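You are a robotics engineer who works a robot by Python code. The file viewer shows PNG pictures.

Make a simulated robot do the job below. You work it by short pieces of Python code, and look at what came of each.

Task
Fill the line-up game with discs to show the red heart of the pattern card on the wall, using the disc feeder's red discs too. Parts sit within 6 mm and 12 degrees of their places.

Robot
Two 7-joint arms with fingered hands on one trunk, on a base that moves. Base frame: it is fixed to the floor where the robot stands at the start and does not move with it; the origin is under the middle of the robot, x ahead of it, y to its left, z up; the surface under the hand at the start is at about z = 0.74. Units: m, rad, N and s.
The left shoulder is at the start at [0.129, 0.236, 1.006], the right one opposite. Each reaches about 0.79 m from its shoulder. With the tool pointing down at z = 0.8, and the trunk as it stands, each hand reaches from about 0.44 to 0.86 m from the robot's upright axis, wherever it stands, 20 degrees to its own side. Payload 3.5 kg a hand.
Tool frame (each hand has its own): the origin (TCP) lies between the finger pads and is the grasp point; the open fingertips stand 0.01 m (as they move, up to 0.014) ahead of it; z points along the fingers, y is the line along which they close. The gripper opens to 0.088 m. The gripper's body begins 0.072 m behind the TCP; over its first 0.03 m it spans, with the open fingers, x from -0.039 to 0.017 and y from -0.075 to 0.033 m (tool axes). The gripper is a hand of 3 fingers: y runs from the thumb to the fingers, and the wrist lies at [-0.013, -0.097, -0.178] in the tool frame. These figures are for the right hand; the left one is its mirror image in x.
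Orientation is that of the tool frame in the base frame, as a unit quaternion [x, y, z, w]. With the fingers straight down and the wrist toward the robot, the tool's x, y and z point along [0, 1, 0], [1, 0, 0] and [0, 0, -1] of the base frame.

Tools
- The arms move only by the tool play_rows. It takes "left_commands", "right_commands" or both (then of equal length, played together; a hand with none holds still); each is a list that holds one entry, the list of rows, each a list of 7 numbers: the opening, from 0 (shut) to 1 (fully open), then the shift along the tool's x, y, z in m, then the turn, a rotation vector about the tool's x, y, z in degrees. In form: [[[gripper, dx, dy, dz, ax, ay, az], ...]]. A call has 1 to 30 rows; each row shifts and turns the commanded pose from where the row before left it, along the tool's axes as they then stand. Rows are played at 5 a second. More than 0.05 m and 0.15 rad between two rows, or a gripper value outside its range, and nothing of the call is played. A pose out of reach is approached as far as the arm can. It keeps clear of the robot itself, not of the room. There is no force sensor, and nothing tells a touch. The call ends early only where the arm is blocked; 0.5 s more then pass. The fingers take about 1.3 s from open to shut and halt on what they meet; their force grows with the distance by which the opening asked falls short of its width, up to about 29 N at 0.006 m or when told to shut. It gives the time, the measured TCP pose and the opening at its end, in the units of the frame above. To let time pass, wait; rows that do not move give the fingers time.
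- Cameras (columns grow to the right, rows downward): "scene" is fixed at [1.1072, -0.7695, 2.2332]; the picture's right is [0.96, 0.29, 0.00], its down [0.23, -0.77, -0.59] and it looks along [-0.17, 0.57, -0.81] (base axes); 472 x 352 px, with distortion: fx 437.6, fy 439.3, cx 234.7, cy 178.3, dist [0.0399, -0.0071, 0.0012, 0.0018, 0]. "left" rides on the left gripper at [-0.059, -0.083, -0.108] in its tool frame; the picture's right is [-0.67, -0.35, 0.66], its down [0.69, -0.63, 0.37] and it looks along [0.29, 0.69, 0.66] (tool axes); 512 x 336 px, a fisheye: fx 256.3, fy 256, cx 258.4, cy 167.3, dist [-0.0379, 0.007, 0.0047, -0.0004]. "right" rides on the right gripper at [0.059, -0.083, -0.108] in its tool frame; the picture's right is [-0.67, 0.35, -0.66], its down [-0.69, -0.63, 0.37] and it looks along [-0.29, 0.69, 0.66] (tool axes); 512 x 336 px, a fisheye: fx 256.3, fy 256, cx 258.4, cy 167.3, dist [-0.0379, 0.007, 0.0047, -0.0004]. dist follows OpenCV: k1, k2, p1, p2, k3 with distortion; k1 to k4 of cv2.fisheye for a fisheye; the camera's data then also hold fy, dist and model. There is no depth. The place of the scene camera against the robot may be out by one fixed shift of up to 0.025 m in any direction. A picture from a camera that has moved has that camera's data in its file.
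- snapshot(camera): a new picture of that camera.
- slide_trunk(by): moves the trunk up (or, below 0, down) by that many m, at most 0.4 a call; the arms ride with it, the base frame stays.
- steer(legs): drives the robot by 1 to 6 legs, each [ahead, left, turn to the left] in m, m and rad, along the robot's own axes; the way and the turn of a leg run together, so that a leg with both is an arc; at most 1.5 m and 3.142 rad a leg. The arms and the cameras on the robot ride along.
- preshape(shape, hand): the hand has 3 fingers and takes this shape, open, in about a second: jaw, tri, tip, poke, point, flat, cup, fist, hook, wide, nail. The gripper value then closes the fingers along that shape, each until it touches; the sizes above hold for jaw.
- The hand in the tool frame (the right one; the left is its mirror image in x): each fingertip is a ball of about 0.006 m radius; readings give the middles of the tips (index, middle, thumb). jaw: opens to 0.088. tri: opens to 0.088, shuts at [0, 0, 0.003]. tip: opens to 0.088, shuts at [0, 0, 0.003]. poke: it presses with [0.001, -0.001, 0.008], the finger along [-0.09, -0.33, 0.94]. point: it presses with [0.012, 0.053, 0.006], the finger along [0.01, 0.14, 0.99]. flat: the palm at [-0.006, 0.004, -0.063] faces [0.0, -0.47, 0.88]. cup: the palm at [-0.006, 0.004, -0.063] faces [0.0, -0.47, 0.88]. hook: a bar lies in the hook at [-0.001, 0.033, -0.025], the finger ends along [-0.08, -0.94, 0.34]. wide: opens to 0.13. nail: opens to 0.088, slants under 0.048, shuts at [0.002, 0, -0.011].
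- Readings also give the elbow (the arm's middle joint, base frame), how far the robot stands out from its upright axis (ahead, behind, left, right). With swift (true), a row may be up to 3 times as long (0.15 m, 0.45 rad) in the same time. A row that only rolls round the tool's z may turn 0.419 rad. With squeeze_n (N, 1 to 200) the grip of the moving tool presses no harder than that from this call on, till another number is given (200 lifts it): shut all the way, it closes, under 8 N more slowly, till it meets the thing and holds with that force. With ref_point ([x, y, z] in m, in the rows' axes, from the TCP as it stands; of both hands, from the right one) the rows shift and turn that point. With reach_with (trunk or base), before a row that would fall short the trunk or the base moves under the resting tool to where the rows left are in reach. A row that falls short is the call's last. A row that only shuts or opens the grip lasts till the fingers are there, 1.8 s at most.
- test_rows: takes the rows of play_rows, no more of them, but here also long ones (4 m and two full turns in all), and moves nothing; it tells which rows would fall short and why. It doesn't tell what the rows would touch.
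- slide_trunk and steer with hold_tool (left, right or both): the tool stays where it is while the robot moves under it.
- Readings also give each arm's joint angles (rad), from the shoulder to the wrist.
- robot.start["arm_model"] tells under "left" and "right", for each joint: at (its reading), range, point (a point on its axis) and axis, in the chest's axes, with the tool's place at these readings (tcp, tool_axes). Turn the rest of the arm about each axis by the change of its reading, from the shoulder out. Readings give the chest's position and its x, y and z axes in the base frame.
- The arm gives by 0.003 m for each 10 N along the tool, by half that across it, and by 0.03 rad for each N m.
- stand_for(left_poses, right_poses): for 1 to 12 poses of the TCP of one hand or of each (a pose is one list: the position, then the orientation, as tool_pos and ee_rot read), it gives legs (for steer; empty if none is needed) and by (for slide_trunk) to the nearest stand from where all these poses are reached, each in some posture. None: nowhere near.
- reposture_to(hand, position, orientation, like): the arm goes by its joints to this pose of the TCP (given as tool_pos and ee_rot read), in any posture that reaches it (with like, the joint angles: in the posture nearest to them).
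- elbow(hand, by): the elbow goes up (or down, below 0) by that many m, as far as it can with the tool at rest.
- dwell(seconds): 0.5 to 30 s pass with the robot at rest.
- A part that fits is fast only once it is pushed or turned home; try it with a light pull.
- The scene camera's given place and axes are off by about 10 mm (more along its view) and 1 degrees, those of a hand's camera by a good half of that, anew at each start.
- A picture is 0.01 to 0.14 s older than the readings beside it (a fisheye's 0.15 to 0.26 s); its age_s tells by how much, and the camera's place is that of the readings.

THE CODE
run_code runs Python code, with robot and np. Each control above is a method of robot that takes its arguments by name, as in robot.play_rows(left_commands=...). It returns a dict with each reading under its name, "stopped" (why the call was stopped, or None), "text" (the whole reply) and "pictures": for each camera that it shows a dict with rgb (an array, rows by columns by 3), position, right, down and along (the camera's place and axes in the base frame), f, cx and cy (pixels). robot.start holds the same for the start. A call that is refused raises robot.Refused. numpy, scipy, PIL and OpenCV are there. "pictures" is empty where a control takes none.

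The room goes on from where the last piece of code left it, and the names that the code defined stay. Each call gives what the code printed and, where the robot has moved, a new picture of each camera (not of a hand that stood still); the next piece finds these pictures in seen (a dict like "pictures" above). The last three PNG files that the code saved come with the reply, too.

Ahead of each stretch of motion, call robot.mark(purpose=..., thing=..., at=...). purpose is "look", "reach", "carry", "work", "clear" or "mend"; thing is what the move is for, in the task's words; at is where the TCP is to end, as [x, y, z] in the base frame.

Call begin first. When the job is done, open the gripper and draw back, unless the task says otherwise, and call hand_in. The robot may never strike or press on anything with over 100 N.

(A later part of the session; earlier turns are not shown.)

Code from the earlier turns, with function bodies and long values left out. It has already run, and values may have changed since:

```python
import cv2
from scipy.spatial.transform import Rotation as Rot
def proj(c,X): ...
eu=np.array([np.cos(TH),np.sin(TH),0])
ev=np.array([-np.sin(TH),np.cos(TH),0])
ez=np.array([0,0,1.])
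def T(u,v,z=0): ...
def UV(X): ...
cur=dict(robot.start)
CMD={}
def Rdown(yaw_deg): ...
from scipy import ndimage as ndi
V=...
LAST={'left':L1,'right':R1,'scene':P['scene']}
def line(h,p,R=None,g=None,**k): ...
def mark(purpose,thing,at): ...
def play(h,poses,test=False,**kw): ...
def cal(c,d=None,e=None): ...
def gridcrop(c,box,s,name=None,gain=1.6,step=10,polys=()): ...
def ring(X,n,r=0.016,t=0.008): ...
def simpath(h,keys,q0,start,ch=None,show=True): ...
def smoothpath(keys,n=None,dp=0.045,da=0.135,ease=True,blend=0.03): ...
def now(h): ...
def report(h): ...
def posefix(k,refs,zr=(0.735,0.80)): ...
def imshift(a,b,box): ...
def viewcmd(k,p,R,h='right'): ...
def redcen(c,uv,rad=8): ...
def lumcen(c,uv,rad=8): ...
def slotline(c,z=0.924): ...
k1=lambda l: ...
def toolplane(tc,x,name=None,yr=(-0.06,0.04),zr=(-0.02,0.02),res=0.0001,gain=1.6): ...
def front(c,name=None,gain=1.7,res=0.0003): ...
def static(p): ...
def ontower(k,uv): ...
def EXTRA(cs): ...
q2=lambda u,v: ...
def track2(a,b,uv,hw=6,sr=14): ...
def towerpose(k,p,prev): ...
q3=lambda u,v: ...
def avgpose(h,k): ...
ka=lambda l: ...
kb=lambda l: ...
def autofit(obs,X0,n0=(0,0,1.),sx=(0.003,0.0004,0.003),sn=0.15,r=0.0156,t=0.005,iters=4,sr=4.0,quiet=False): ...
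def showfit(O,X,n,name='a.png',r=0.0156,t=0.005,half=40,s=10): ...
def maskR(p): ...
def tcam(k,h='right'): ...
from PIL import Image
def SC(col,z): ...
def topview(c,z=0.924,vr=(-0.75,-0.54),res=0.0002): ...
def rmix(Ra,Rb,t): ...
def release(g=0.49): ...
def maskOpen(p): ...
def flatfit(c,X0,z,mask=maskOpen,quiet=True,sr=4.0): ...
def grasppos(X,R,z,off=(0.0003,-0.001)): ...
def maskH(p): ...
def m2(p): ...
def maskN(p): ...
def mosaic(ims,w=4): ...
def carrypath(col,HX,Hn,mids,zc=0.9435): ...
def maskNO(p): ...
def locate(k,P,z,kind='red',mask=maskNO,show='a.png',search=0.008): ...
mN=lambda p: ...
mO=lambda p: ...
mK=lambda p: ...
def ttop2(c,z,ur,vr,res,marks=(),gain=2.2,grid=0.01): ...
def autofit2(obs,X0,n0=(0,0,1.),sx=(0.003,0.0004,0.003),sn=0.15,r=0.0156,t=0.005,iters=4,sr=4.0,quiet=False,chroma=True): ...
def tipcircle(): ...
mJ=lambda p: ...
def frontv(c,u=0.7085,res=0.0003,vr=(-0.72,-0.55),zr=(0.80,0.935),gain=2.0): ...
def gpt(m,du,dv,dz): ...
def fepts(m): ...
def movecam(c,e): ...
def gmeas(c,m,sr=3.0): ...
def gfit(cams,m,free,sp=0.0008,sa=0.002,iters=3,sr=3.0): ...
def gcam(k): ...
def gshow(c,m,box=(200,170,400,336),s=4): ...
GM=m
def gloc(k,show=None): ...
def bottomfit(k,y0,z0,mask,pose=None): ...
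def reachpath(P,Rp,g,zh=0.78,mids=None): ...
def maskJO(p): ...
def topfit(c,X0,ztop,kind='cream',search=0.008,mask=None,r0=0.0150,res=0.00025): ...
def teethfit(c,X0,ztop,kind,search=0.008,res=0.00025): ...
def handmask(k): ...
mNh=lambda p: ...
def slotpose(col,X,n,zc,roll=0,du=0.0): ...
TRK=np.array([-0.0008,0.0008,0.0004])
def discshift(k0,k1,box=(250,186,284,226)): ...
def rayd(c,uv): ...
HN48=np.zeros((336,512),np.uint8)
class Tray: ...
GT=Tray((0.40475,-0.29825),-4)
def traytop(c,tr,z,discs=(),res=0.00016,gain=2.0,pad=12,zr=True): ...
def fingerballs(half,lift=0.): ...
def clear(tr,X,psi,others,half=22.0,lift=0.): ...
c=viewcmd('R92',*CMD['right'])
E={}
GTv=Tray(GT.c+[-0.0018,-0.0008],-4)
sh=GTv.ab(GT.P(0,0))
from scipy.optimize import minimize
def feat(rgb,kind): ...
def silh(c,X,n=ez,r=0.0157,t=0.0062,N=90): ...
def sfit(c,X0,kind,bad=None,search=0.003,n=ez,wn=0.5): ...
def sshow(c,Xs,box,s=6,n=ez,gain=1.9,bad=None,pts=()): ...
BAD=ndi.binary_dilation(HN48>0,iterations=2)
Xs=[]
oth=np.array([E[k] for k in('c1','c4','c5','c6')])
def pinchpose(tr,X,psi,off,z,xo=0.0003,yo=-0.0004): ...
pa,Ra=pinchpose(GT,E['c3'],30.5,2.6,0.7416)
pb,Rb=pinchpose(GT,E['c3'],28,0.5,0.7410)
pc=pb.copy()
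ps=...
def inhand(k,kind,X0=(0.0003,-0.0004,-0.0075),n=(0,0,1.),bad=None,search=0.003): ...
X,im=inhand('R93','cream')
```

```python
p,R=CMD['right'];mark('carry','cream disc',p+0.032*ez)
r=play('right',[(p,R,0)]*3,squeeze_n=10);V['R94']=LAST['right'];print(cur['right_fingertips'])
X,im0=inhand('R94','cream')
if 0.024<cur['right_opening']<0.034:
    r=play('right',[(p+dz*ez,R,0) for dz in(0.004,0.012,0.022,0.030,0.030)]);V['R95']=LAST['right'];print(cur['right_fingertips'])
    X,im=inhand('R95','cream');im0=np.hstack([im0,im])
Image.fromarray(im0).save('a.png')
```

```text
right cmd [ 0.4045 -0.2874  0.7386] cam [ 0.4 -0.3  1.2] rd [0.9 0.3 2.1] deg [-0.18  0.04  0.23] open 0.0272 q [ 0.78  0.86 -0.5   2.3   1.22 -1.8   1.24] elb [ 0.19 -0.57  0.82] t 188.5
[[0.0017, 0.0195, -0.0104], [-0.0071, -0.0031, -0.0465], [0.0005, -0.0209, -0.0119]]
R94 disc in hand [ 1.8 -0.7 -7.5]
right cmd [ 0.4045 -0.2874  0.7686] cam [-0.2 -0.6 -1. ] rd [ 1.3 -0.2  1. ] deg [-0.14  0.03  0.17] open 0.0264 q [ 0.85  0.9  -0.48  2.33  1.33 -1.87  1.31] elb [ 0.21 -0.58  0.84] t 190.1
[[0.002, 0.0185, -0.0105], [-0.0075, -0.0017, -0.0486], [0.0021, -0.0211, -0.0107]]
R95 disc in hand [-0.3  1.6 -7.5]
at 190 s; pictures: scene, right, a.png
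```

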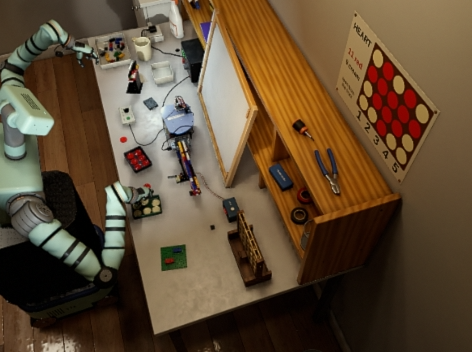

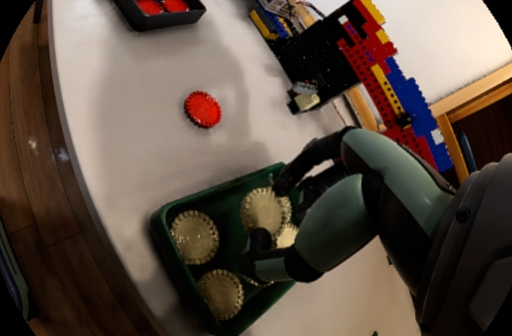

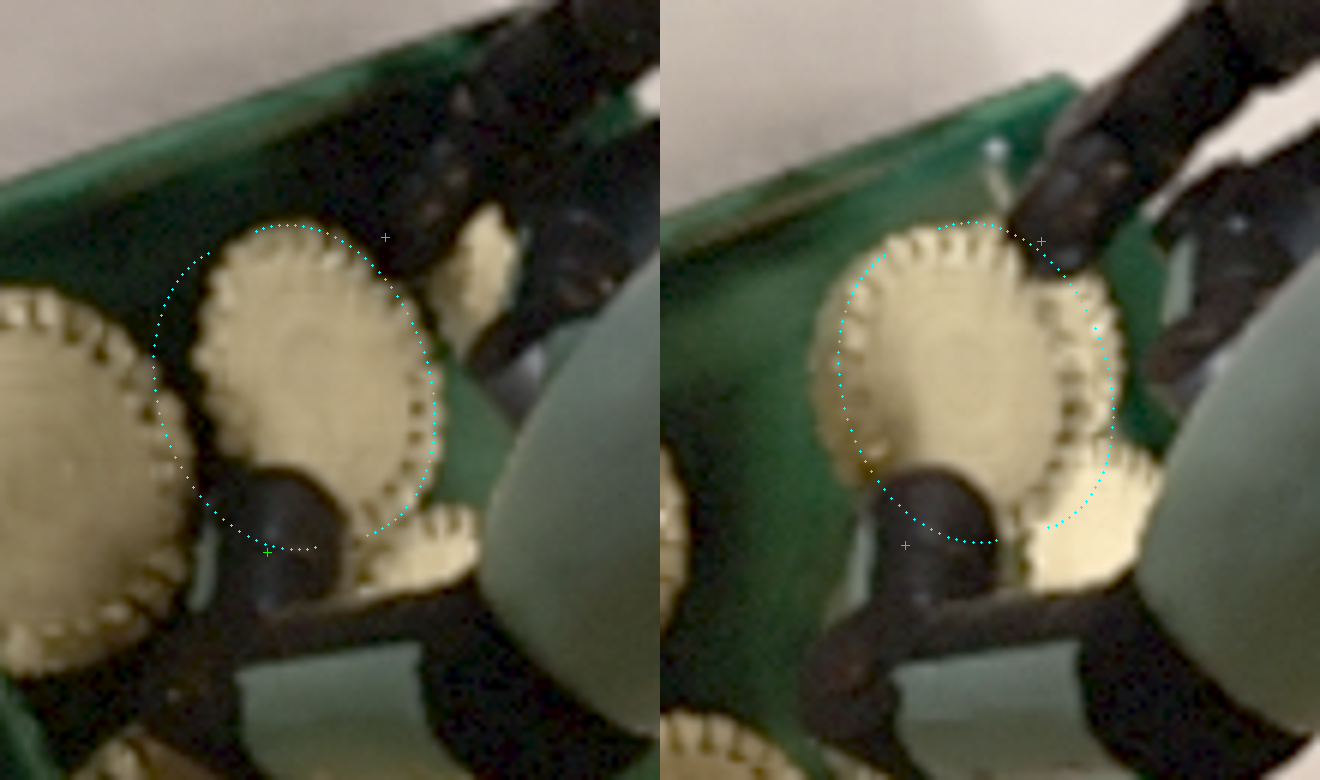

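```python
for k in('R92','R95'):
    c=cal(V[k]);X=sfit(c,T(0.429,-0.198,0.7432),'red',None,search=0.005,wn=1);print(k,np.round(UV(X),4))
X=sfit(viewcmd('R95',*CMD['right']),T(0.429,-0.198,0.7432),'red',None,search=0.005,wn=1);print(np.round(UV(X),4));RA=X
p0,R=CMD['right'];Xs_=RA-R.apply([0.0105,0,0]);p1=Xs_-R.apply([0.0028,-0.0008,0]);p1[2]=0.7490
mark('carry','cream disc',p1)
ps=smoothpath([now('right'),(np.r_[(0.3*p0+0.7*p1)[:2],0.768],R,0),(p1+0.006*ez,R,0),(p1,R,0)],dp=0.022,blend=0.015);ps+=[ps[-1]]*2
r=play('right',ps);V['R96']=LAST['right'];print(cur['right_fingertips'])
X,im=inhand('R96','creamT',(0.002,-0.001,-0.007));Image.fromarray(im).save('a.png')
```

```text
R92 [ 0.4302 -0.1995  0.7432]
R95 [ 0.4286 -0.1999  0.7432]
[ 0.4301 -0.1987  0.7432]
right cmd [ 0.4363 -0.2105  0.749 ] cam [ 0.5 -1.2 -1.2] rd [ 1.5 -0.1  0.5] deg [-0.17  0.09  0.17] open 0.0258 q [ 1.01  0.67 -0.66  2.12  1.19 -1.9   1.36] elb [ 0.25 -0.51  0.82] t 191.8
[[0.0021, 0.0188, -0.0099], [-0.0078, -0.0026, -0.0472], [0.0024, -0.0191, -0.0112]]
R96 disc in hand [ 4.4 -2.2 -7. ]
at 192 s; pictures: scene, right, a.png
```

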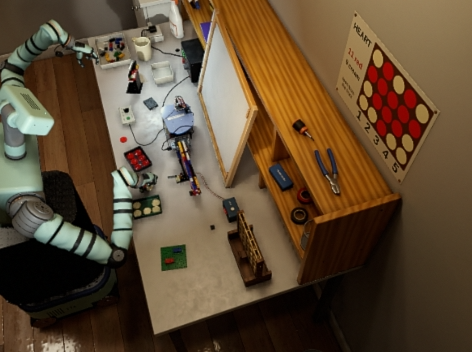

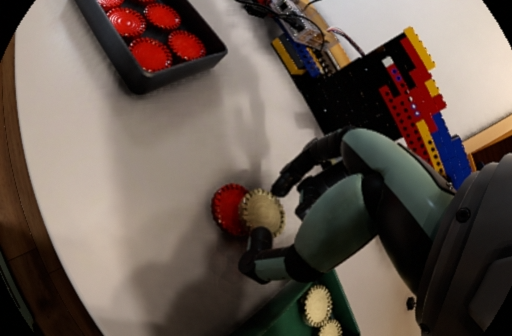

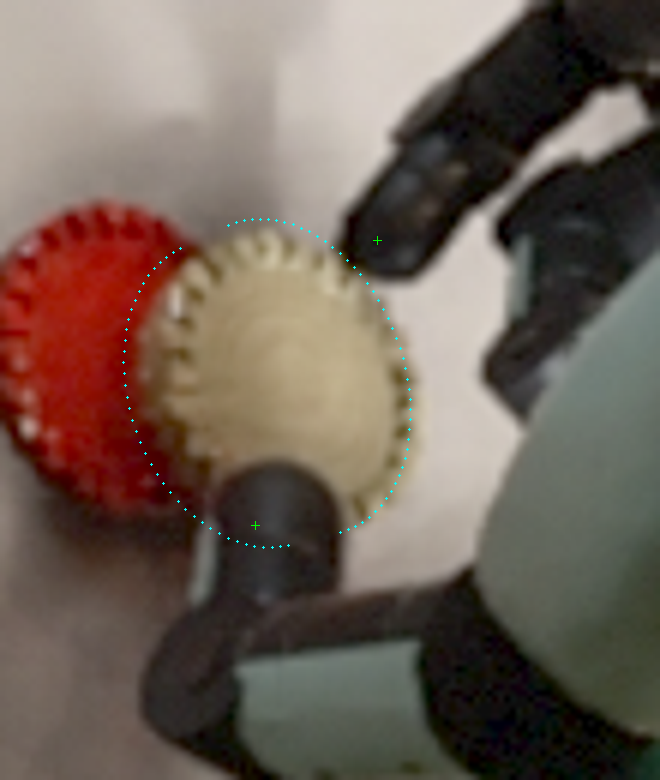

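```python
p,R=CMD['right'];p1=p.copy();p1[2]=0.7428;p2=p.copy();p2[2]=0.7386;p2+=R.apply([0.0008,0,0])
mark('carry','cream disc, onto the red disc for a deeper grip',p1)
r=play('right',[(p1+0.002*ez,R,0),(p1,R,0),(p1,R,0.46),(p1,R,0.46),(p2,R,0.46),(p2,R,0.46),(p2,R,0.46)]);V['R97']=LAST['right'];print(cur['right_fingertips'])
tc=tcam('R97')
def ring2(tc,X,n,r=0.0157,t=0.0062): return ring(X,n,r=r,t=t)
Xr=sfit(tc,np.array([0.012,-0.001,-0.0045]),'red',BAD,search=0.003,wn=1);print(np.round(Xr*1000,1))
X,im=inhand('R97','creamT',(0.002,-0.001,-0.0105));Image.fromarray(np.hstack([im,sshow(tc,[Xr],(195,150,305,280),6)])).save('a.png')
```

```text
right cmd [ 0.436  -0.2098  0.7386] cam [ 0.8 -0.6 -0.9] rd [ 1.2 -0.7 -0.3] deg [-0.16  0.03  0.2 ] open 0.042 q [ 0.99  0.66 -0.68  2.11  1.15 -1.87  1.34] elb [ 0.25 -0.51  0.81] t 194.3
[[0.0, 0.0264, -0.0103], [-0.0077, -0.0028, -0.0405], [0.0002, -0.0269, -0.0124]]
[16.2 -2.7 -4.5]
R97 disc in hand [ -2.7   0.6 -10.5]
at 194 s; pictures: scene, right, a.png
```

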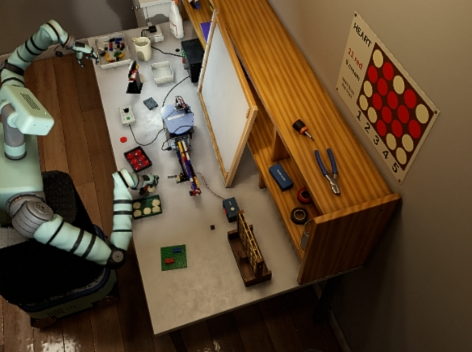

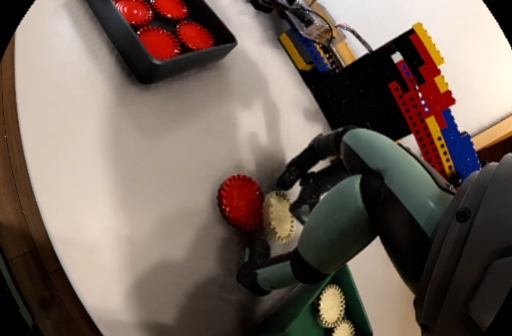

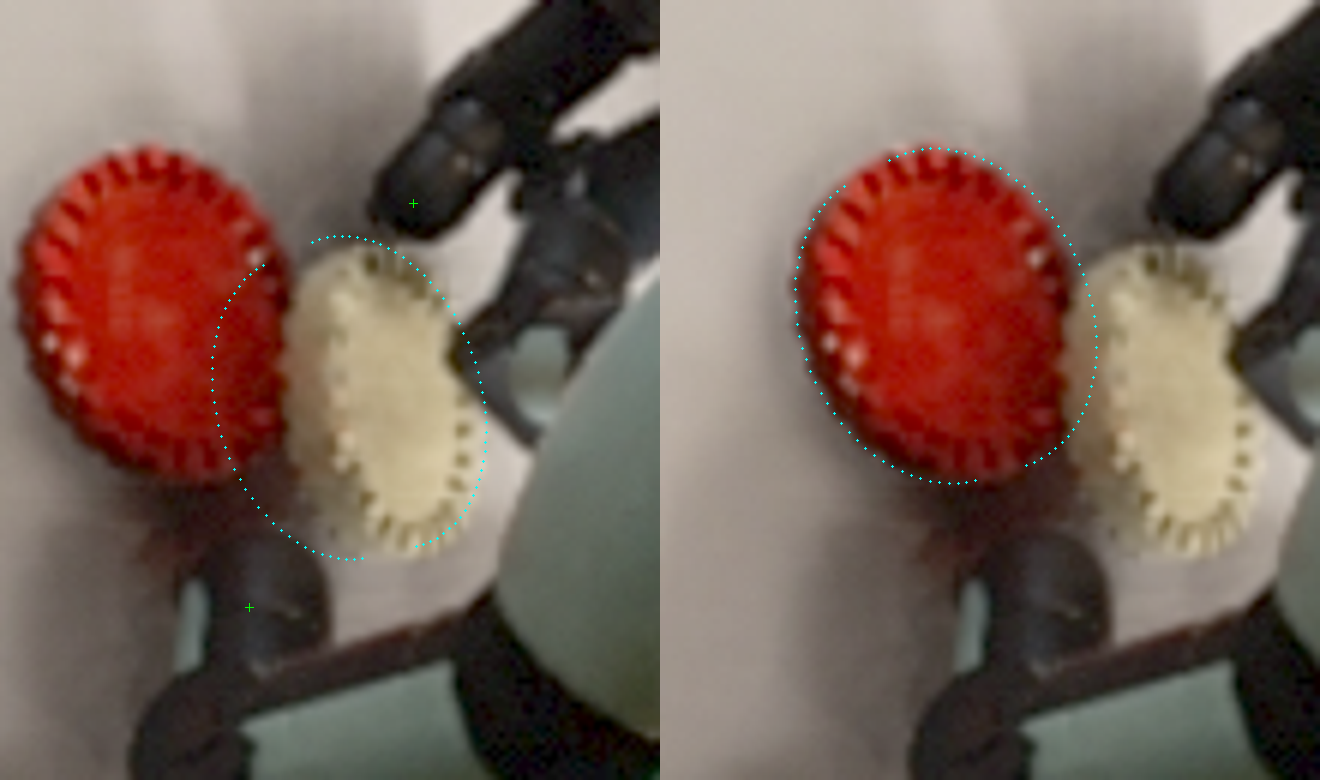

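```python
TH_D=0.0063
def leanpose(Xp,az,L,up=ez,e0=None,hp=TH_D):
    """disc leaning on a lying disc with middle Xp; az: direction (rad) from it; L: edge to table contact"""
    e1=np.array([1.,0,0]) if e0 is None else e0;e2=np.cross(up,e1);e=np.cos(az)*e1+np.sin(az)*e2;th=np.arctan2(hp,L)
    Pc=Xp-up*TH_D/2+e*(0.0158+L);n=np.sin(th)*e+np.cos(th)*up
    return Pc+0.0158*(-np.cos(th)*e+np.sin(th)*up)+n*TH_D/2,n
def edgescore(c,X,n,bad,G=None):
    q,nr,near=silh(c,X,n);g=lambda s,F:ndi.map_coordinates(F,(q+s*nr)[:,::-1].T,order=1,mode='nearest')
    d=np.sqrt(sum((g(-0.9,F)-g(0.9,F))**2 for F in G));w=1-np.maximum(g(1,bad),g(-1,bad))
    return np.sum(w*np.minimum(d,0.25)**0.8)/(w.sum()+8)
def chan(c):
    im=cv2.GaussianBlur(c['rgb'].astype(np.float32),(0,0),0.6)+6;s=im.sum(2)
    return [0.45*np.log(s),3*(im[...,0]-im[...,1])/s*0.6,3*(im[...,1]-im[...,2])/s]
def leanfit(c,Xp,az0,up=ez,e0=None,bad=None):
    G=chan(c);bad=(BAD if bad is None else bad).astype(float);f=lambda p:-edgescore(c,*leanpose(Xp,p[0]/20,p[1]/1000,up,e0),bad,G)
    x0=np.array(min((f((a*20,L)),a*20,L) for a in az0+np.arange(-0.4,0.41,0.04) for L in np.arange(15,31,1.))[1:])
    p=minimize(f,x0,method='Nelder-Mead',options=dict(initial_simplex=x0+np.vstack([np.zeros(2),np.eye(2)*0.5]),xatol=0.03,fatol=1e-6)).x
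    print('az %.1f L %.1f'%(np.degrees(p[0]/20),p[1]));return leanpose(Xp,p[0]/20,p[1]/1000,up,e0)
UPT=np.array([0,0,-1.])
X,n=leanfit(tc,Xr,np.pi,UPT,bad=ndi.binary_erosion(BAD,iterations=2));print(np.round(X*1000,1),np.round(n,2))
Image.fromarray(gridcrop(tc,(215,160,325,260),10,None,1.9,step=0,polys=ring(X,n,r=0.0157,t=0.0062))).save('a.png')
```

```text
az 197.5 L 23.5
[-7.5  4.8 -8.5] [-0.25  0.08 -0.97]
at 194 s; pictures: a.png
```

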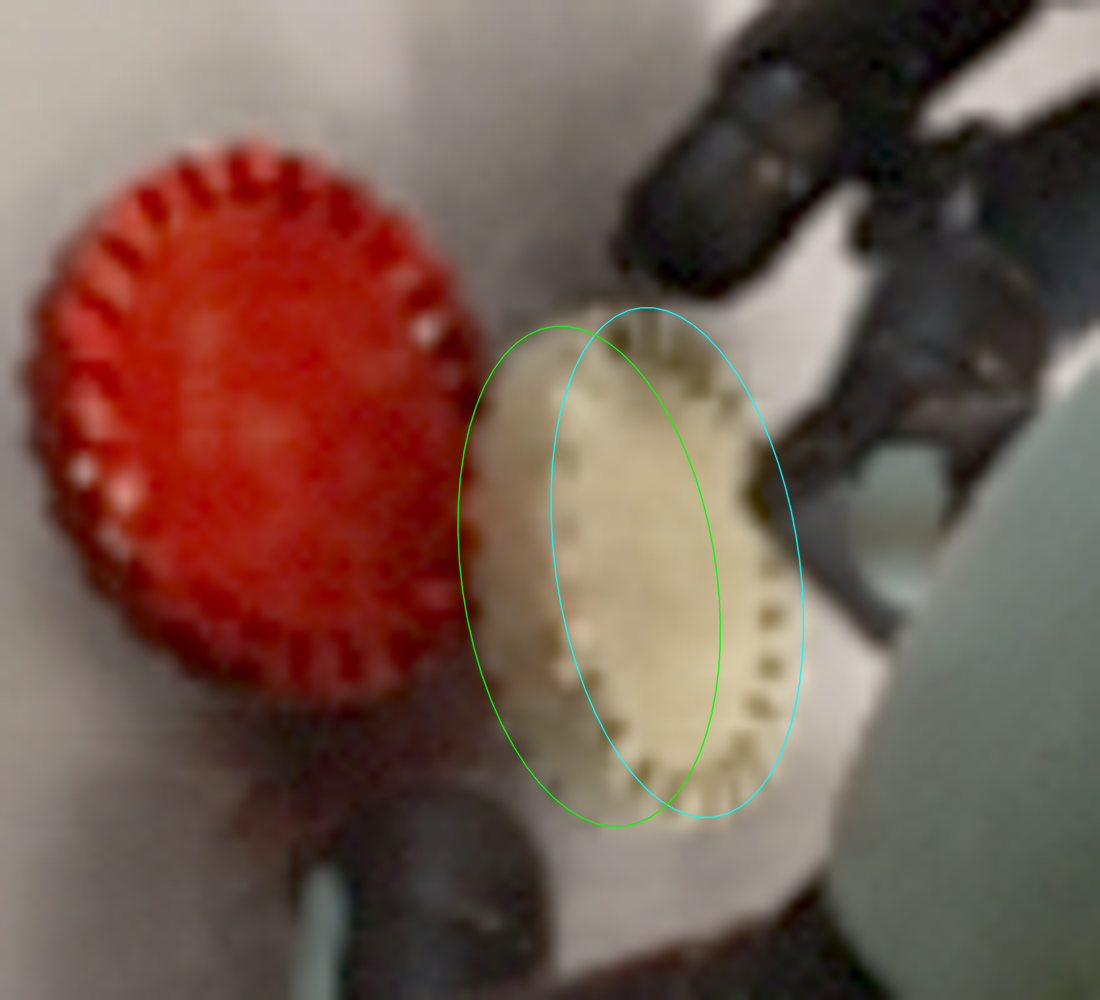

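```python
p,R=CMD['right'];Xw=p+R.apply(X);nw=R.apply(n)
R2=Rot.from_euler('z',np.radians(9))*R;p2=Xw-R2.apply([0.0013,-0.0004,-0.0108]);print(np.round(UV(p2),4),np.round(R2.inv().apply(-nw),2))
mark('reach','cream disc, deeper grip',p2)
ps=line('right',p2,R2,n=2)+[(p2,R2,0.46)]*2
r=play('right',ps);V['R98']=LAST['right'];print(cur['right_fingertips'])
tc=tcam('R98');Xr2=sfit(tc,R2.inv().apply(p+R.apply(Xr)-p2),'red',BAD,search=0.002,wn=1)
X2,n2=leanfit(tc,Xr2,np.pi,UPT,bad=ndi.binary_erosion(BAD,iterations=2));print(np.round(Xr2*1000,1),np.round(X2*1000,1),np.round(n2,2))
f=np.array(cur['right_fingertips'])
Image.fromarray(gridcrop(tc,(200,150,310,260),9,None,1.9,step=0,polys=list(ring(X2,n2,r=0.0157,t=0.0062))+list(ring(Xr2,UPT,r=0.0157,t=0.0062))+[([f[0]],(255,255,0)),([f[2]],(255,255,0))])).save('a.png')
```

```text
[ 0.4444 -0.2156  0.7363] [ 0.26 -0.04  0.97]
right cmd [ 0.4444 -0.2156  0.7363] cam [ 1.9 -0.1 -1.2] rd [1.8 0.3 1.2] deg [-0.06 -0.    0.02] open 0.0423 q [ 0.98  0.71 -0.65  2.07  1.19 -1.71  1.09] elb [ 0.25 -0.52  0.82] t 195.1
[[0.0, 0.0264, -0.0103], [-0.0077, -0.0028, -0.0405], [0.0002, -0.0269, -0.0124]]
az 188.5 L 23.2
[25.9 -4.1 -6.8] [  1.6  -0.4 -10.8] [-0.26  0.04 -0.97]
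at 195 s; pictures: scene, right, a.png
```

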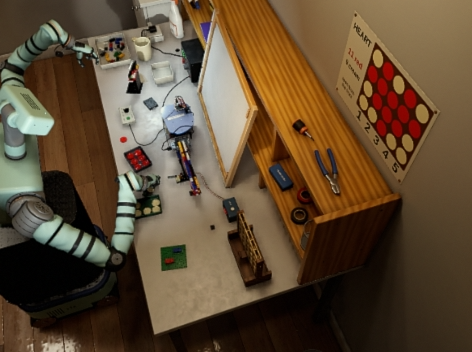

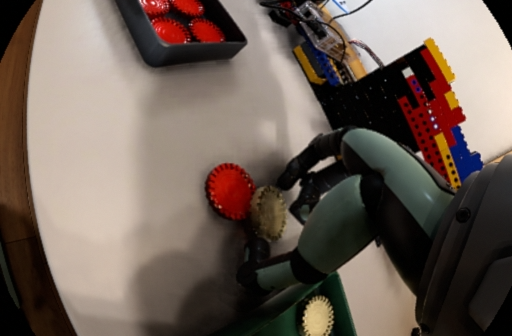

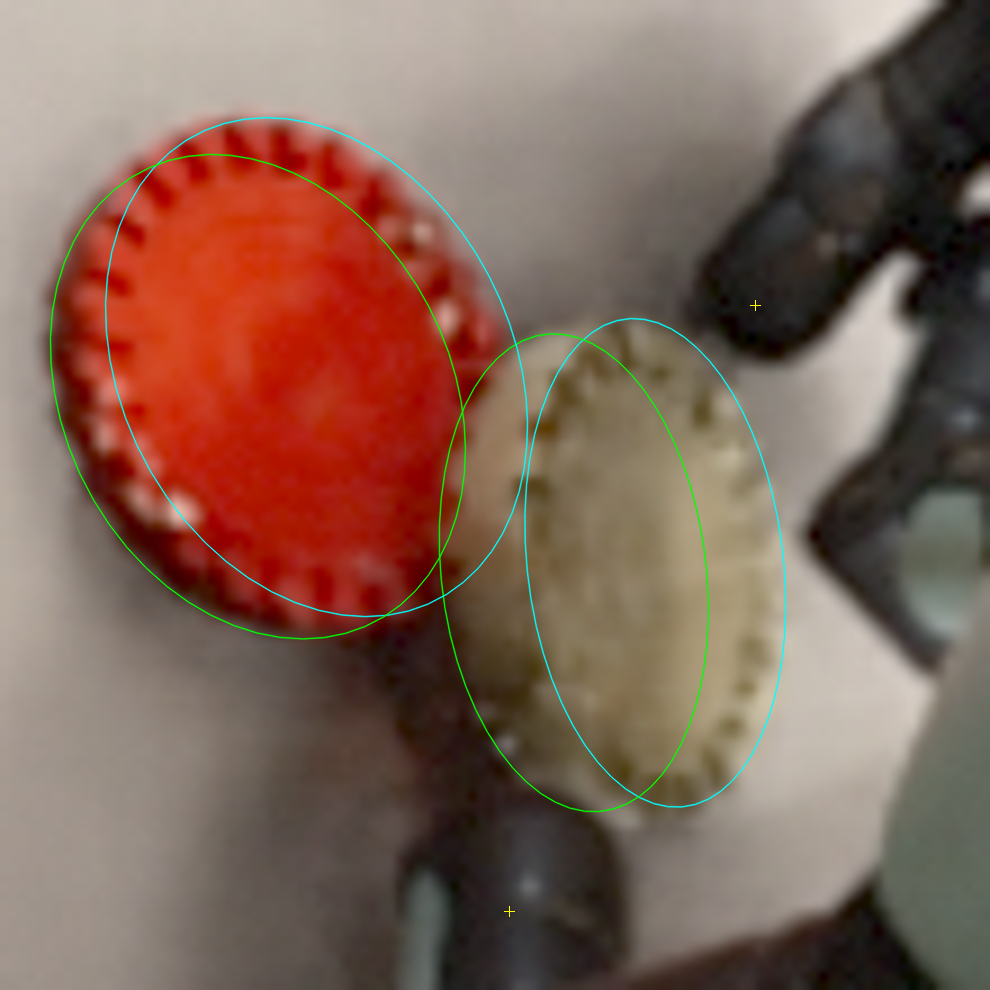

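```python
HX=np.array([0.0015,-0.0004,-0.0108]);Hn=-n2
def MIDS(p0,col):
    v=GM['v0']-GM['pv']*(col-3)
    return [(p0*[1,1,0]+0.775*ez,0.0),(T(0.455,-0.36,0.83),0.2),(T(0.52,0.5*(v-0.45),0.895),0.58),(T(0.63,v+0.01,0.965),0.92)]
for col in(2,1,5):
    ps,p1,R1=carrypath(col,HX,Hn,MIDS(CMD['right'][0],col),0.944);print(col,len(ps),TRK)
    simpath('right',[(str(i),p,R) for i,(p,R,_) in enumerate(ps)][2::3],cur['right_joint angles'],CMD['right'])
ps,p1,R1=carrypath(2,HX,Hn,MIDS(CMD['right'][0],2),0.944)
print(play('right',ps,test=True)[:700])
```

```text
2 24 [-0.0008  0.0008  0.0004]
2        [ 0.88  0.93 -0.41  2.23  1.28 -1.64  1.19] worst 0.0000 elbow [ 0.21 -0.58  0.85] reach 0.311
5        [ 0.55  1.08 -0.03  2.27  1.18 -1.36  1.23] worst 0.0000 elbow [ 0.13 -0.63  0.86] reach 0.301
8        [ 0.41  0.99  0.19  2.21  1.02 -1.25  1.35] worst 0.0000 elbow [ 0.1  -0.63  0.83] reach 0.316
11       [ 0.43  0.86  0.32  2.11  0.84 -1.23  1.53] worst 0.0000 elbow [ 0.11 -0.61  0.8 ] reach 0.339
14       [ 0.65  0.68  0.33  1.97  0.54 -1.33  1.78] worst 0.0000 elbow [ 0.17 -0.56  0.78] reach 0.372
17       [ 0.93  0.52  0.36  1.73  0.18 -1.35  2.01] worst 0.0000 elbow [ 0.24 -0.5   0.8 ] reach 0.425
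20       [ 1.24  0.47  0.33  1.14 -0.26 -1.07  2.28] worst 0.0000 elbow [ 0.3  -0.46  0.86] reach 0.526
23       [ 1.22  0.46  0.35  1.13 -0.3  -1.04  2.28] worst 0.0000 elbow [ 0.3  -0.46  0.85] reach 0.527
1 24 [-0.0008  0.0008  0.0004]
2        [ 0.88  0.93 -0.41  2.23  1.28 -1.64  1.19] worst 0.0000 elbow [ 0.21 -0.58  0.85] reach 0.311
5        [ 0.56  1.07 -0.04  2.27  1.18 -1.37  1.24] worst 0.0000 elbow [ 0.14 -0.63  0.85] reach 0.300
8        [ 0.43  0.98  0.17  2.23  1.   -1.28  1.39] worst 0.0000 elbow [ 0.11 -0.63  0.83] reach 0.311
11       [ 0.46  0.84  0.28  2.15  0.8  -1.28  1.58] worst 0.0000 elbow [ 0.11 -0.6   0.8 ] reach 0.330
14       [ 0.68  0.65  0.28  2.02  0.5  -1.39  1.83] worst 0.0000 elbow [ 0.17 -0.55  0.78] reach 0.362
17       [ 0.94  0.47  0.3   1.78  0.13 -1.41  2.07] worst 0.0000 elbow [ 0.24 -0.48  0.79] reach 0.415
20       [ 1.24  0.42  0.29  1.19 -0.29 -1.15  2.35] worst 0.0000 elbow [ 0.3  -0.44  0.85] reach 0.519
23       [ 1.22  0.4   0.31  1.18 -0.32 -1.12  2.34] worst 0.0000 elbow [ 0.3  -0.44  0.85] reach 0.520
5 24 [-0.0008  0.0008  0.0004]
2        [ 0.88  0.93 -0.41  2.23  1.28 -1.64  1.19] worst 0.0000 elbow [ 0.21 -0.58  0.85] reach 0.311
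5        [ 0.52  1.09 -0.01  2.26  1.2  -1.34  1.2 ] worst 0.0000 elbow [ 0.13 -0.64  0.86] reach 0.303
8        [ 0.34  1.02  0.27  2.15  1.09 -1.16  1.24] worst 0.0000 elbow [ 0.09 -0.64  0.84] reach 0.330
11       [ 0.37  0.91  0.43  1.99  0.96 -1.09  1.36] worst 0.0000 elbow [ 0.09 -0.62  0.82] reach 0.368
14       [ 0.6   0.8   0.46  1.79  0.7  -1.14  1.59] worst 0.0000 elbow [ 0.15 -0.59  0.8 ] reach 0.412
17       [ 0.91  0.69  0.49  1.5   0.34 -1.12  1.8 ] worst 0.0000 elbow [ 0.23 -0.55  0.82] reach 0.469
20       [ 1.31  0.66  0.45  0.83 -0.21 -0.78  2.07] worst 0.0000 elbow [ 0.3 -0.5  0.9] reach 0.561
23       [ 1.29  0.65  0.46  0.82 -0.24 -0.75  2.07] worst 0.0000 elbow [ 0.3 -0.5  0.9] reach 0.561
every row is in reach
right fingertips at the last pose, as now bent (base frame): [[0.952, -0.098, 0.945], [0.911, -0.09, 0.945], [0.922, -0.054, 0.946]]
at 195 s; pictures: scene
```

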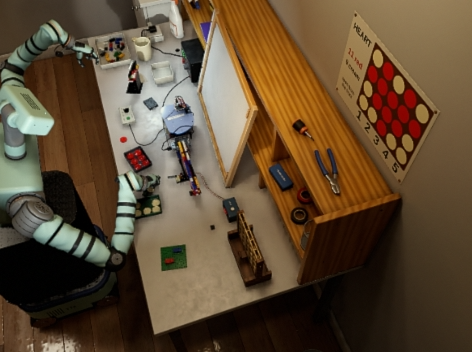

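```python
def freefit(tc,X0,n0,bad=None,wz=1.0):
    """disc in the pinch: place and tilt, with a weak pull to the guess"""
    G=chan(tc);bad=(BADH if bad is None else bad).astype(float);n0=np.array(n0)/np.linalg.norm(n0)
    def pose(p):
        n=n0+np.array([p[3],p[4],0])/20;return np.array(X0)+p[:3]/1000,n/np.linalg.norm(n)
    f=lambda p:-edgescore(tc,*pose(p),bad,G)+0.0004*p[0]**2+0.004*p[1]**2+0.002*wz*p[2]**2+0.0004*p[3]**2+0.002*p[4]**2
    x0=np.array(min((f(np.array([a,0,b,c_,0.])),a,0,b,c_,0) for a in np.arange(-4,4.1,1) for b in(-1,0,1,2) for c_ in(-2,0,2))[1:],float)
    p=minimize(f,x0,method='Nelder-Mead',options=dict(initial_simplex=x0+np.vstack([np.zeros(5),np.eye(5)*0.5]),xatol=0.03,fatol=1e-6,maxiter=900)).x
    return pose(p)
def held(k,X0,n0,s=7):
    tc=tcam(k);X,n=freefit(tc,X0,n0);f=np.array(cur['right_fingertips'])
    print(k,'held',np.round(X*1000,1),np.round(n,2),'tips',np.round(f[[0,2]]*1000,1).tolist())
    return X,n,gridcrop(tc,(220,165,310,255),s,None,1.9,step=0,polys=list(ring(X,n,r=0.0157,t=0.0062)))
BADH=np.zeros((336,512),np.uint8);cv2.fillPoly(BADH,[np.array([(246,262),(248,232),(254,225),(266,225),(273,233),(275,246),(300,243),(296,215),(293,206),(300,196),(281,198),(272,195),(270,186),(282,168),(340,150),(340,280)],np.int32)],1)
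p,R=CMD['right'];mark('carry','cream disc',p+0.03*ez)
r=play('right',[(p,R,0)]*2,squeeze_n=6);V['R99']=LAST['right'];X,n_,im0=held('R99',HX,Hn)
if 0.024<cur['right_opening']<0.034:
    r=play('right',[(p+dz*ez,R,0) for dz in(0.005,0.016,0.028,0.032)]);V['R100']=LAST['right'];HX,Hn,im=held('R100',X,n_);im0=np.hstack([im0,im])
Image.fromarray(im0).save('a.png')
```

```text
right cmd [ 0.4444 -0.2156  0.7363] cam [ 1.9 -0.2 -1.3] rd [1.7 0.3 1.1] deg [-0.05  0.01 -0.09] open 0.027 q [ 0.98  0.71 -0.65  2.07  1.19 -1.71  1.09] elb [ 0.25 -0.52  0.82] t 196.4
R99 held [  2.4   0.2 -11.7] [ 0.33 -0.04  0.94] tips [[2.4, 18.8, -10.8], [0.4, -21.2, -12.5]]
right cmd [ 0.4444 -0.2156  0.7683] cam [ 1.2 -0.5 -0.8] rd [1.6 0.7 0.6] deg [-0.07 -0.03  0.01] open 0.026 q [ 1.04  0.72 -0.61  2.1   1.3  -1.8   1.15] elb [ 0.26 -0.52  0.84] t 197.7
R100 held [  2.4   0.2 -11. ] [ 0.32 -0.07  0.95] tips [[1.3, 18.7, -10.2], [0.5, -20.9, -10.4]]
at 198 s; pictures: scene, right, a.png
```

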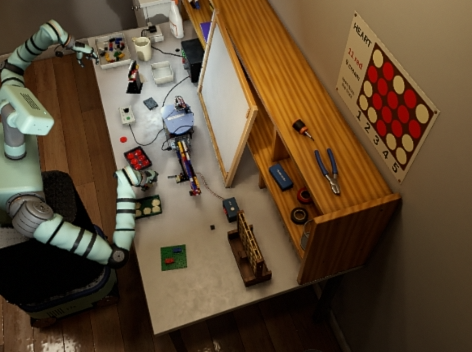

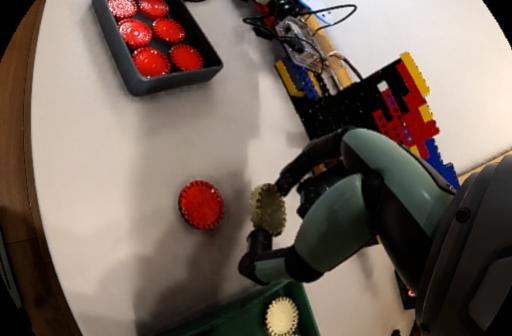

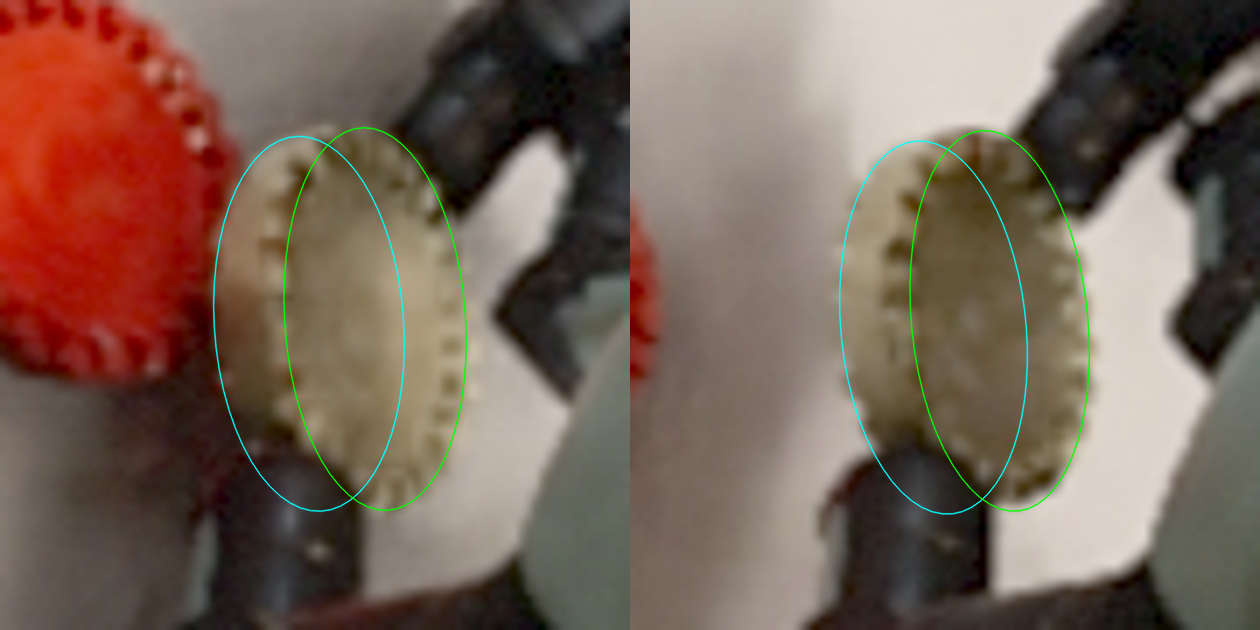

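```python
HX=np.array([0.0015,-0.0002,-0.0108]);Hn=np.array([0.27,-0.05,0.96]);Hn/=np.linalg.norm(Hn)
ps,p1,R1=carrypath(2,HX,Hn,MIDS(CMD['right'][0],2)[1:],0.944)
mark('carry','cream disc to column 2',p1)
r=play('right',ps);V['R101']=LAST['right']
X,n_,im=held('R101',HX,Hn);pg,Rg=gloc('R101')
print('disc in game frame',np.round(UV(pg+Rg.apply(X)),4),'bottom',np.round(UV(pg+Rg.apply(X+0.0157*np.cross(n_,[0,1,0]))),4),'n',np.round(UV(Rg.apply(n_)),3))
Image.fromarray(np.hstack([im,gridcrop(V['R101'],(200,150,380,330),3.5,None,1.9,step=0)])).save('a.png')
```

```text
right cmd [ 0.7286 -0.6083  0.94  ] cam [0.9 0.6 0.7] rd [1.7 1.6 2.2] deg [-0.17 -0.27 -0.03] open 0.0269 q [ 1.22  0.49  0.29  1.15 -0.25 -1.1   2.33] elb [ 0.3  -0.46  0.85] t 203.0
R101 held [  3.5   0.1 -11.1] [ 0.28 -0.08  0.96] tips [[1.5, 17.6, -10.4], [-0.3, -21.5, -10.8]]
R101 tool in game frame [ 0.7289 -0.6086  0.9406] corr [-0.6 -1.  -0.2] [21] 0.24
disc in game frame [ 0.7191 -0.6082  0.9469] bottom [ 0.7193 -0.6083  0.9312] n [1.    0.03  0.009]
at 203 s; pictures: scene, right, a.png
```

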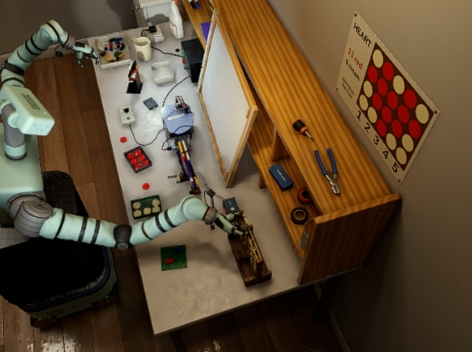

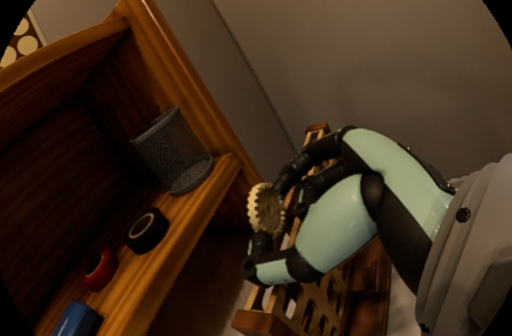

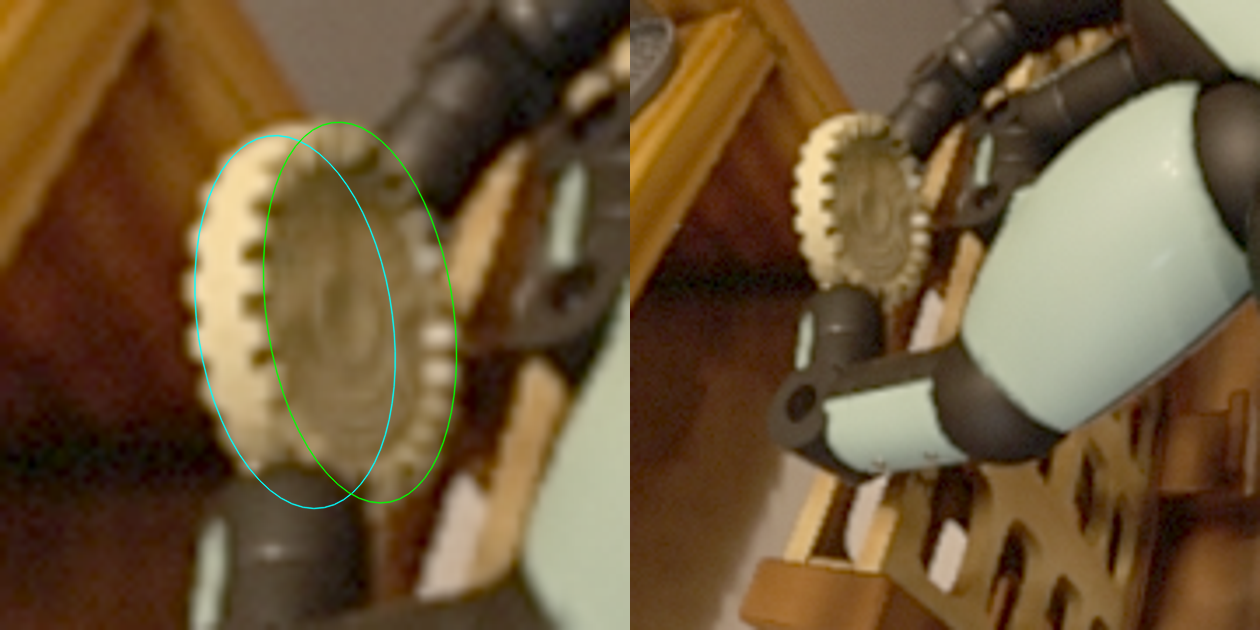

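```python
p,R=CMD['right'];p1=p-0.0003*eu-0.0103*ez;mark('carry','cream disc into column 2',p1)
r=play('right',[(p-0.0003*eu-0.005*ez,R,0),(p1+0.002*ez,R,0),(p1,R,0),(p1,R,0)]);V['R102']=LAST['right']
print(discshift('R101','R102'));X,n_,im=held('R102',X,n_);pg,Rg=gloc('R102')
print('disc in game frame',np.round(UV(pg+Rg.apply(X)),4),'bottom',np.round(UV(pg+Rg.apply(X+0.0157*np.cross(n_,[0,1,0]))),4))
Image.fromarray(np.hstack([im,gridcrop(V['R102'],(200,150,380,330),3.5,None,1.9,step=0)])).save('a.png')
```

```text
right cmd [ 0.7283 -0.6083  0.9297] cam [ 0.2 -0.8 -0.3] rd [1.  0.5 1.6] deg [-0.2  -0.2  -0.05] open 0.0269 q [ 1.2   0.49  0.29  1.14 -0.26 -1.08  2.34] elb [ 0.3  -0.46  0.85] t 204.1
(array([-0.58, -0.24], dtype=float32), 0.98)
R102 held [  4.    0.1 -11.1] [ 0.29 -0.07  0.95] tips [[1.5, 17.6, -10.4], [-0.3, -21.5, -10.8]]
R102 tool in game frame [ 0.7293 -0.6093  0.9307] corr [ 0.9 -0.2  1.3] [20] 0.22
disc in game frame [ 0.7197 -0.6087  0.9376] bottom [ 0.7201 -0.6089  0.922 ]
at 204 s; pictures: scene, right, a.png
```

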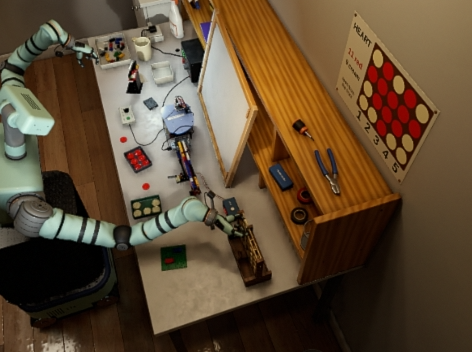

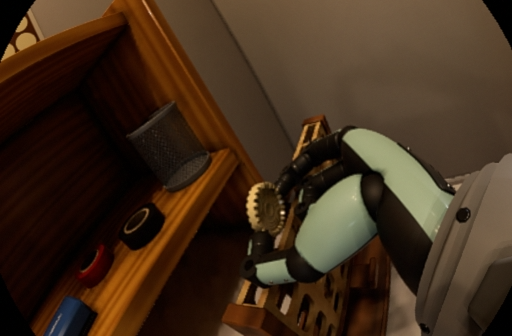

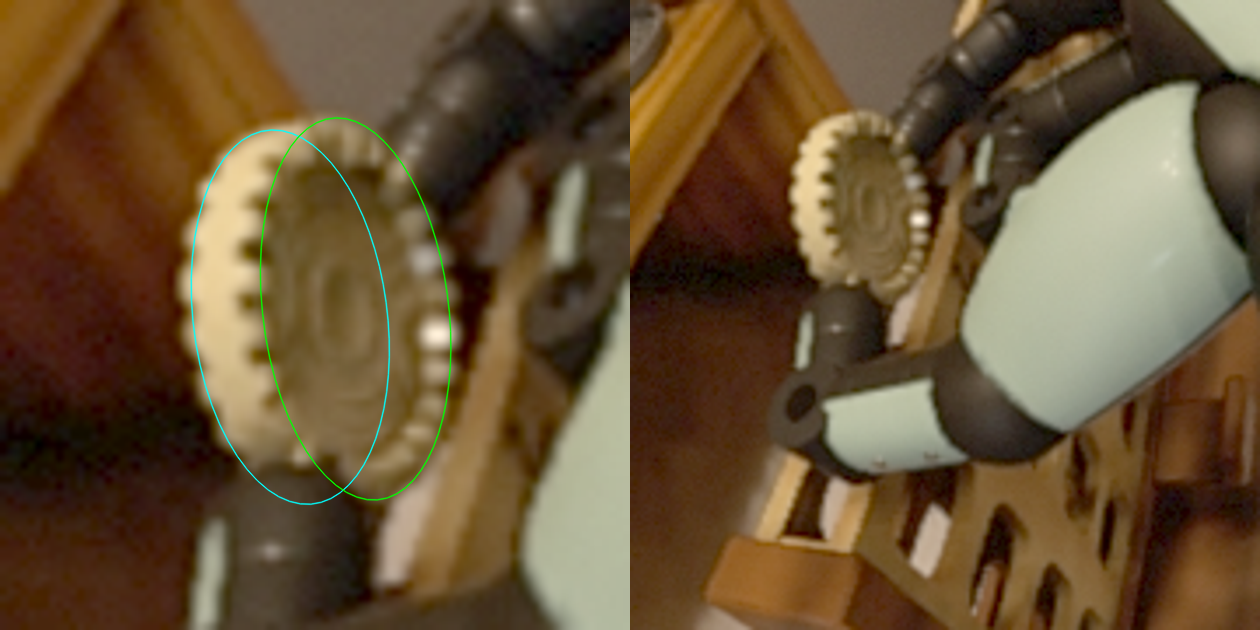

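```python
p,R=CMD['right'];p1=p-0.0011*eu-0.0035*ez;mark('carry','cream disc into column 2',p1)
r=play('right',[(p-0.0011*eu-0.001*ez,R,0),(p1,R,0),(p1,R,0)]);V['R103']=LAST['right']
print(discshift('R102','R103'));X,n_,im=held('R103',X,n_);pg,Rg=gloc('R103')
print('disc in game frame',np.round(UV(pg+Rg.apply(X)),4),'bottom',np.round(UV(pg+Rg.apply(X+0.0157*np.cross(n_,[0,1,0]))),4))
Image.fromarray(np.hstack([im,gridcrop(V['R103'],(220,165,310,255),7,None,1.9,step=0)])).save('a.png')
```

```text
right cmd [ 0.7272 -0.6083  0.9262] cam [ 0.5 -0.9  0.7] rd [1.8 0.4 1.2] deg [-0.06 -0.22 -0.07] open 0.0254 q [ 1.19  0.48  0.29  1.15 -0.27 -1.08  2.35] elb [ 0.29 -0.47  0.85] t 205.2
(array([-6.23,  0.47], dtype=float32), 0.356)
R103 held [  8.8   0.5 -11.5] [ 0.27 -0.02  0.96] tips [[1.8, 17.2, -10.2], [1.1, -20.6, -10.8]]
R103 tool in game frame [ 0.7276 -0.6099  0.9268] corr [-0.1 -0.7 -0.1] [26] 0.17
disc in game frame [ 0.7188 -0.6099  0.9384] bottom [ 0.7189 -0.61    0.9227]
at 205 s; pictures: scene, right, a.png
```

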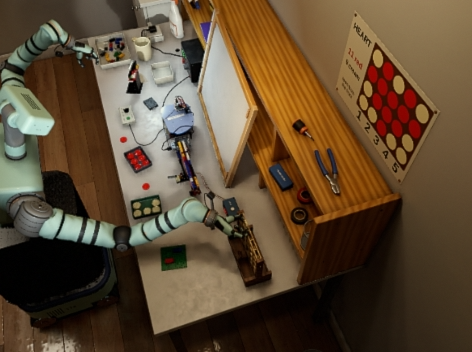

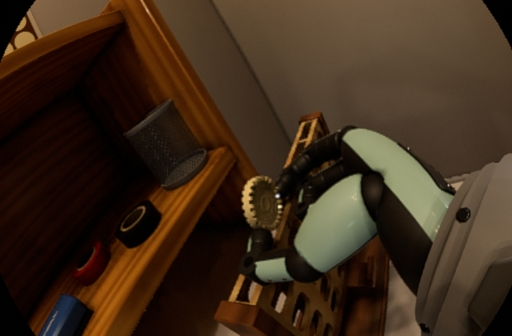

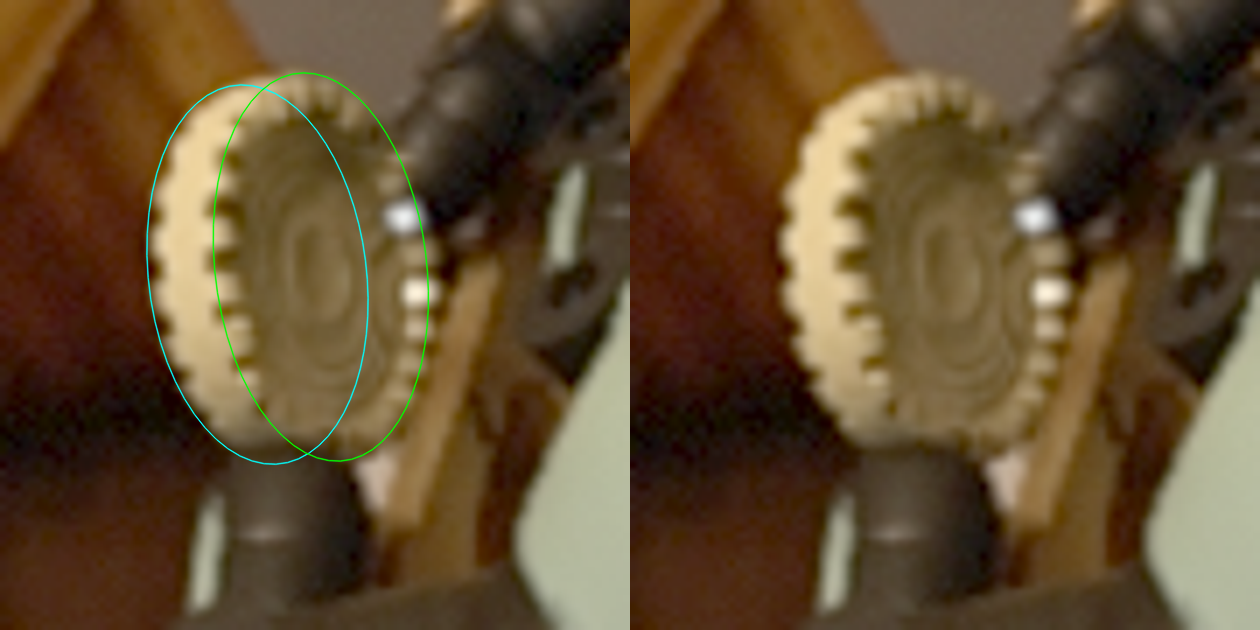

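```python
p,R=CMD['right'];p1=p-0.0009*eu-0.0016*ez;mark('mend','cream disc into column 2',p1)
r=play('right',[(p-0.0009*eu-0.0004*ez,R,0),(p1,R,0)],squeeze_n=2.5);V['R104']=LAST['right']
X,n_,im=held('R104',X,n_);pg,Rg=gloc('R104')
print('disc in game frame',np.round(UV(pg+Rg.apply(X)),4),'bottom',np.round(UV(pg+Rg.apply(X+0.0157*np.cross(n_,[0,1,0]))),4))
Image.fromarray(np.hstack([gridcrop(V[k],(220,165,310,255),7,None,1.9,step=0) for k in('R103','R104')]+[im])).save('a.png')
```

```text
right cmd [ 0.7263 -0.6083  0.9246] cam [ 1.   0.3 -0.4] rd [1.7 0.7 2. ] deg [-0.09 -0.19 -0.06] open 0.0215 q [ 1.19  0.48  0.29  1.16 -0.27 -1.08  2.35] elb [ 0.29 -0.46  0.85] t 206.1
R104 held [ 13.7   0.6 -11.2] [ 0.18 -0.07  0.98] tips [[2.2, 14.4, -10.5], [2.4, -18.5, -11.4]]
R104 tool in game frame [ 0.7272 -0.6096  0.9247] corr [-0.1 -1.5  0.5] [26] 0.11
disc in game frame [ 0.72   -0.6097  0.9409] bottom [ 0.7187 -0.6097  0.9253]
at 206 s; pictures: scene, right, a.png
```

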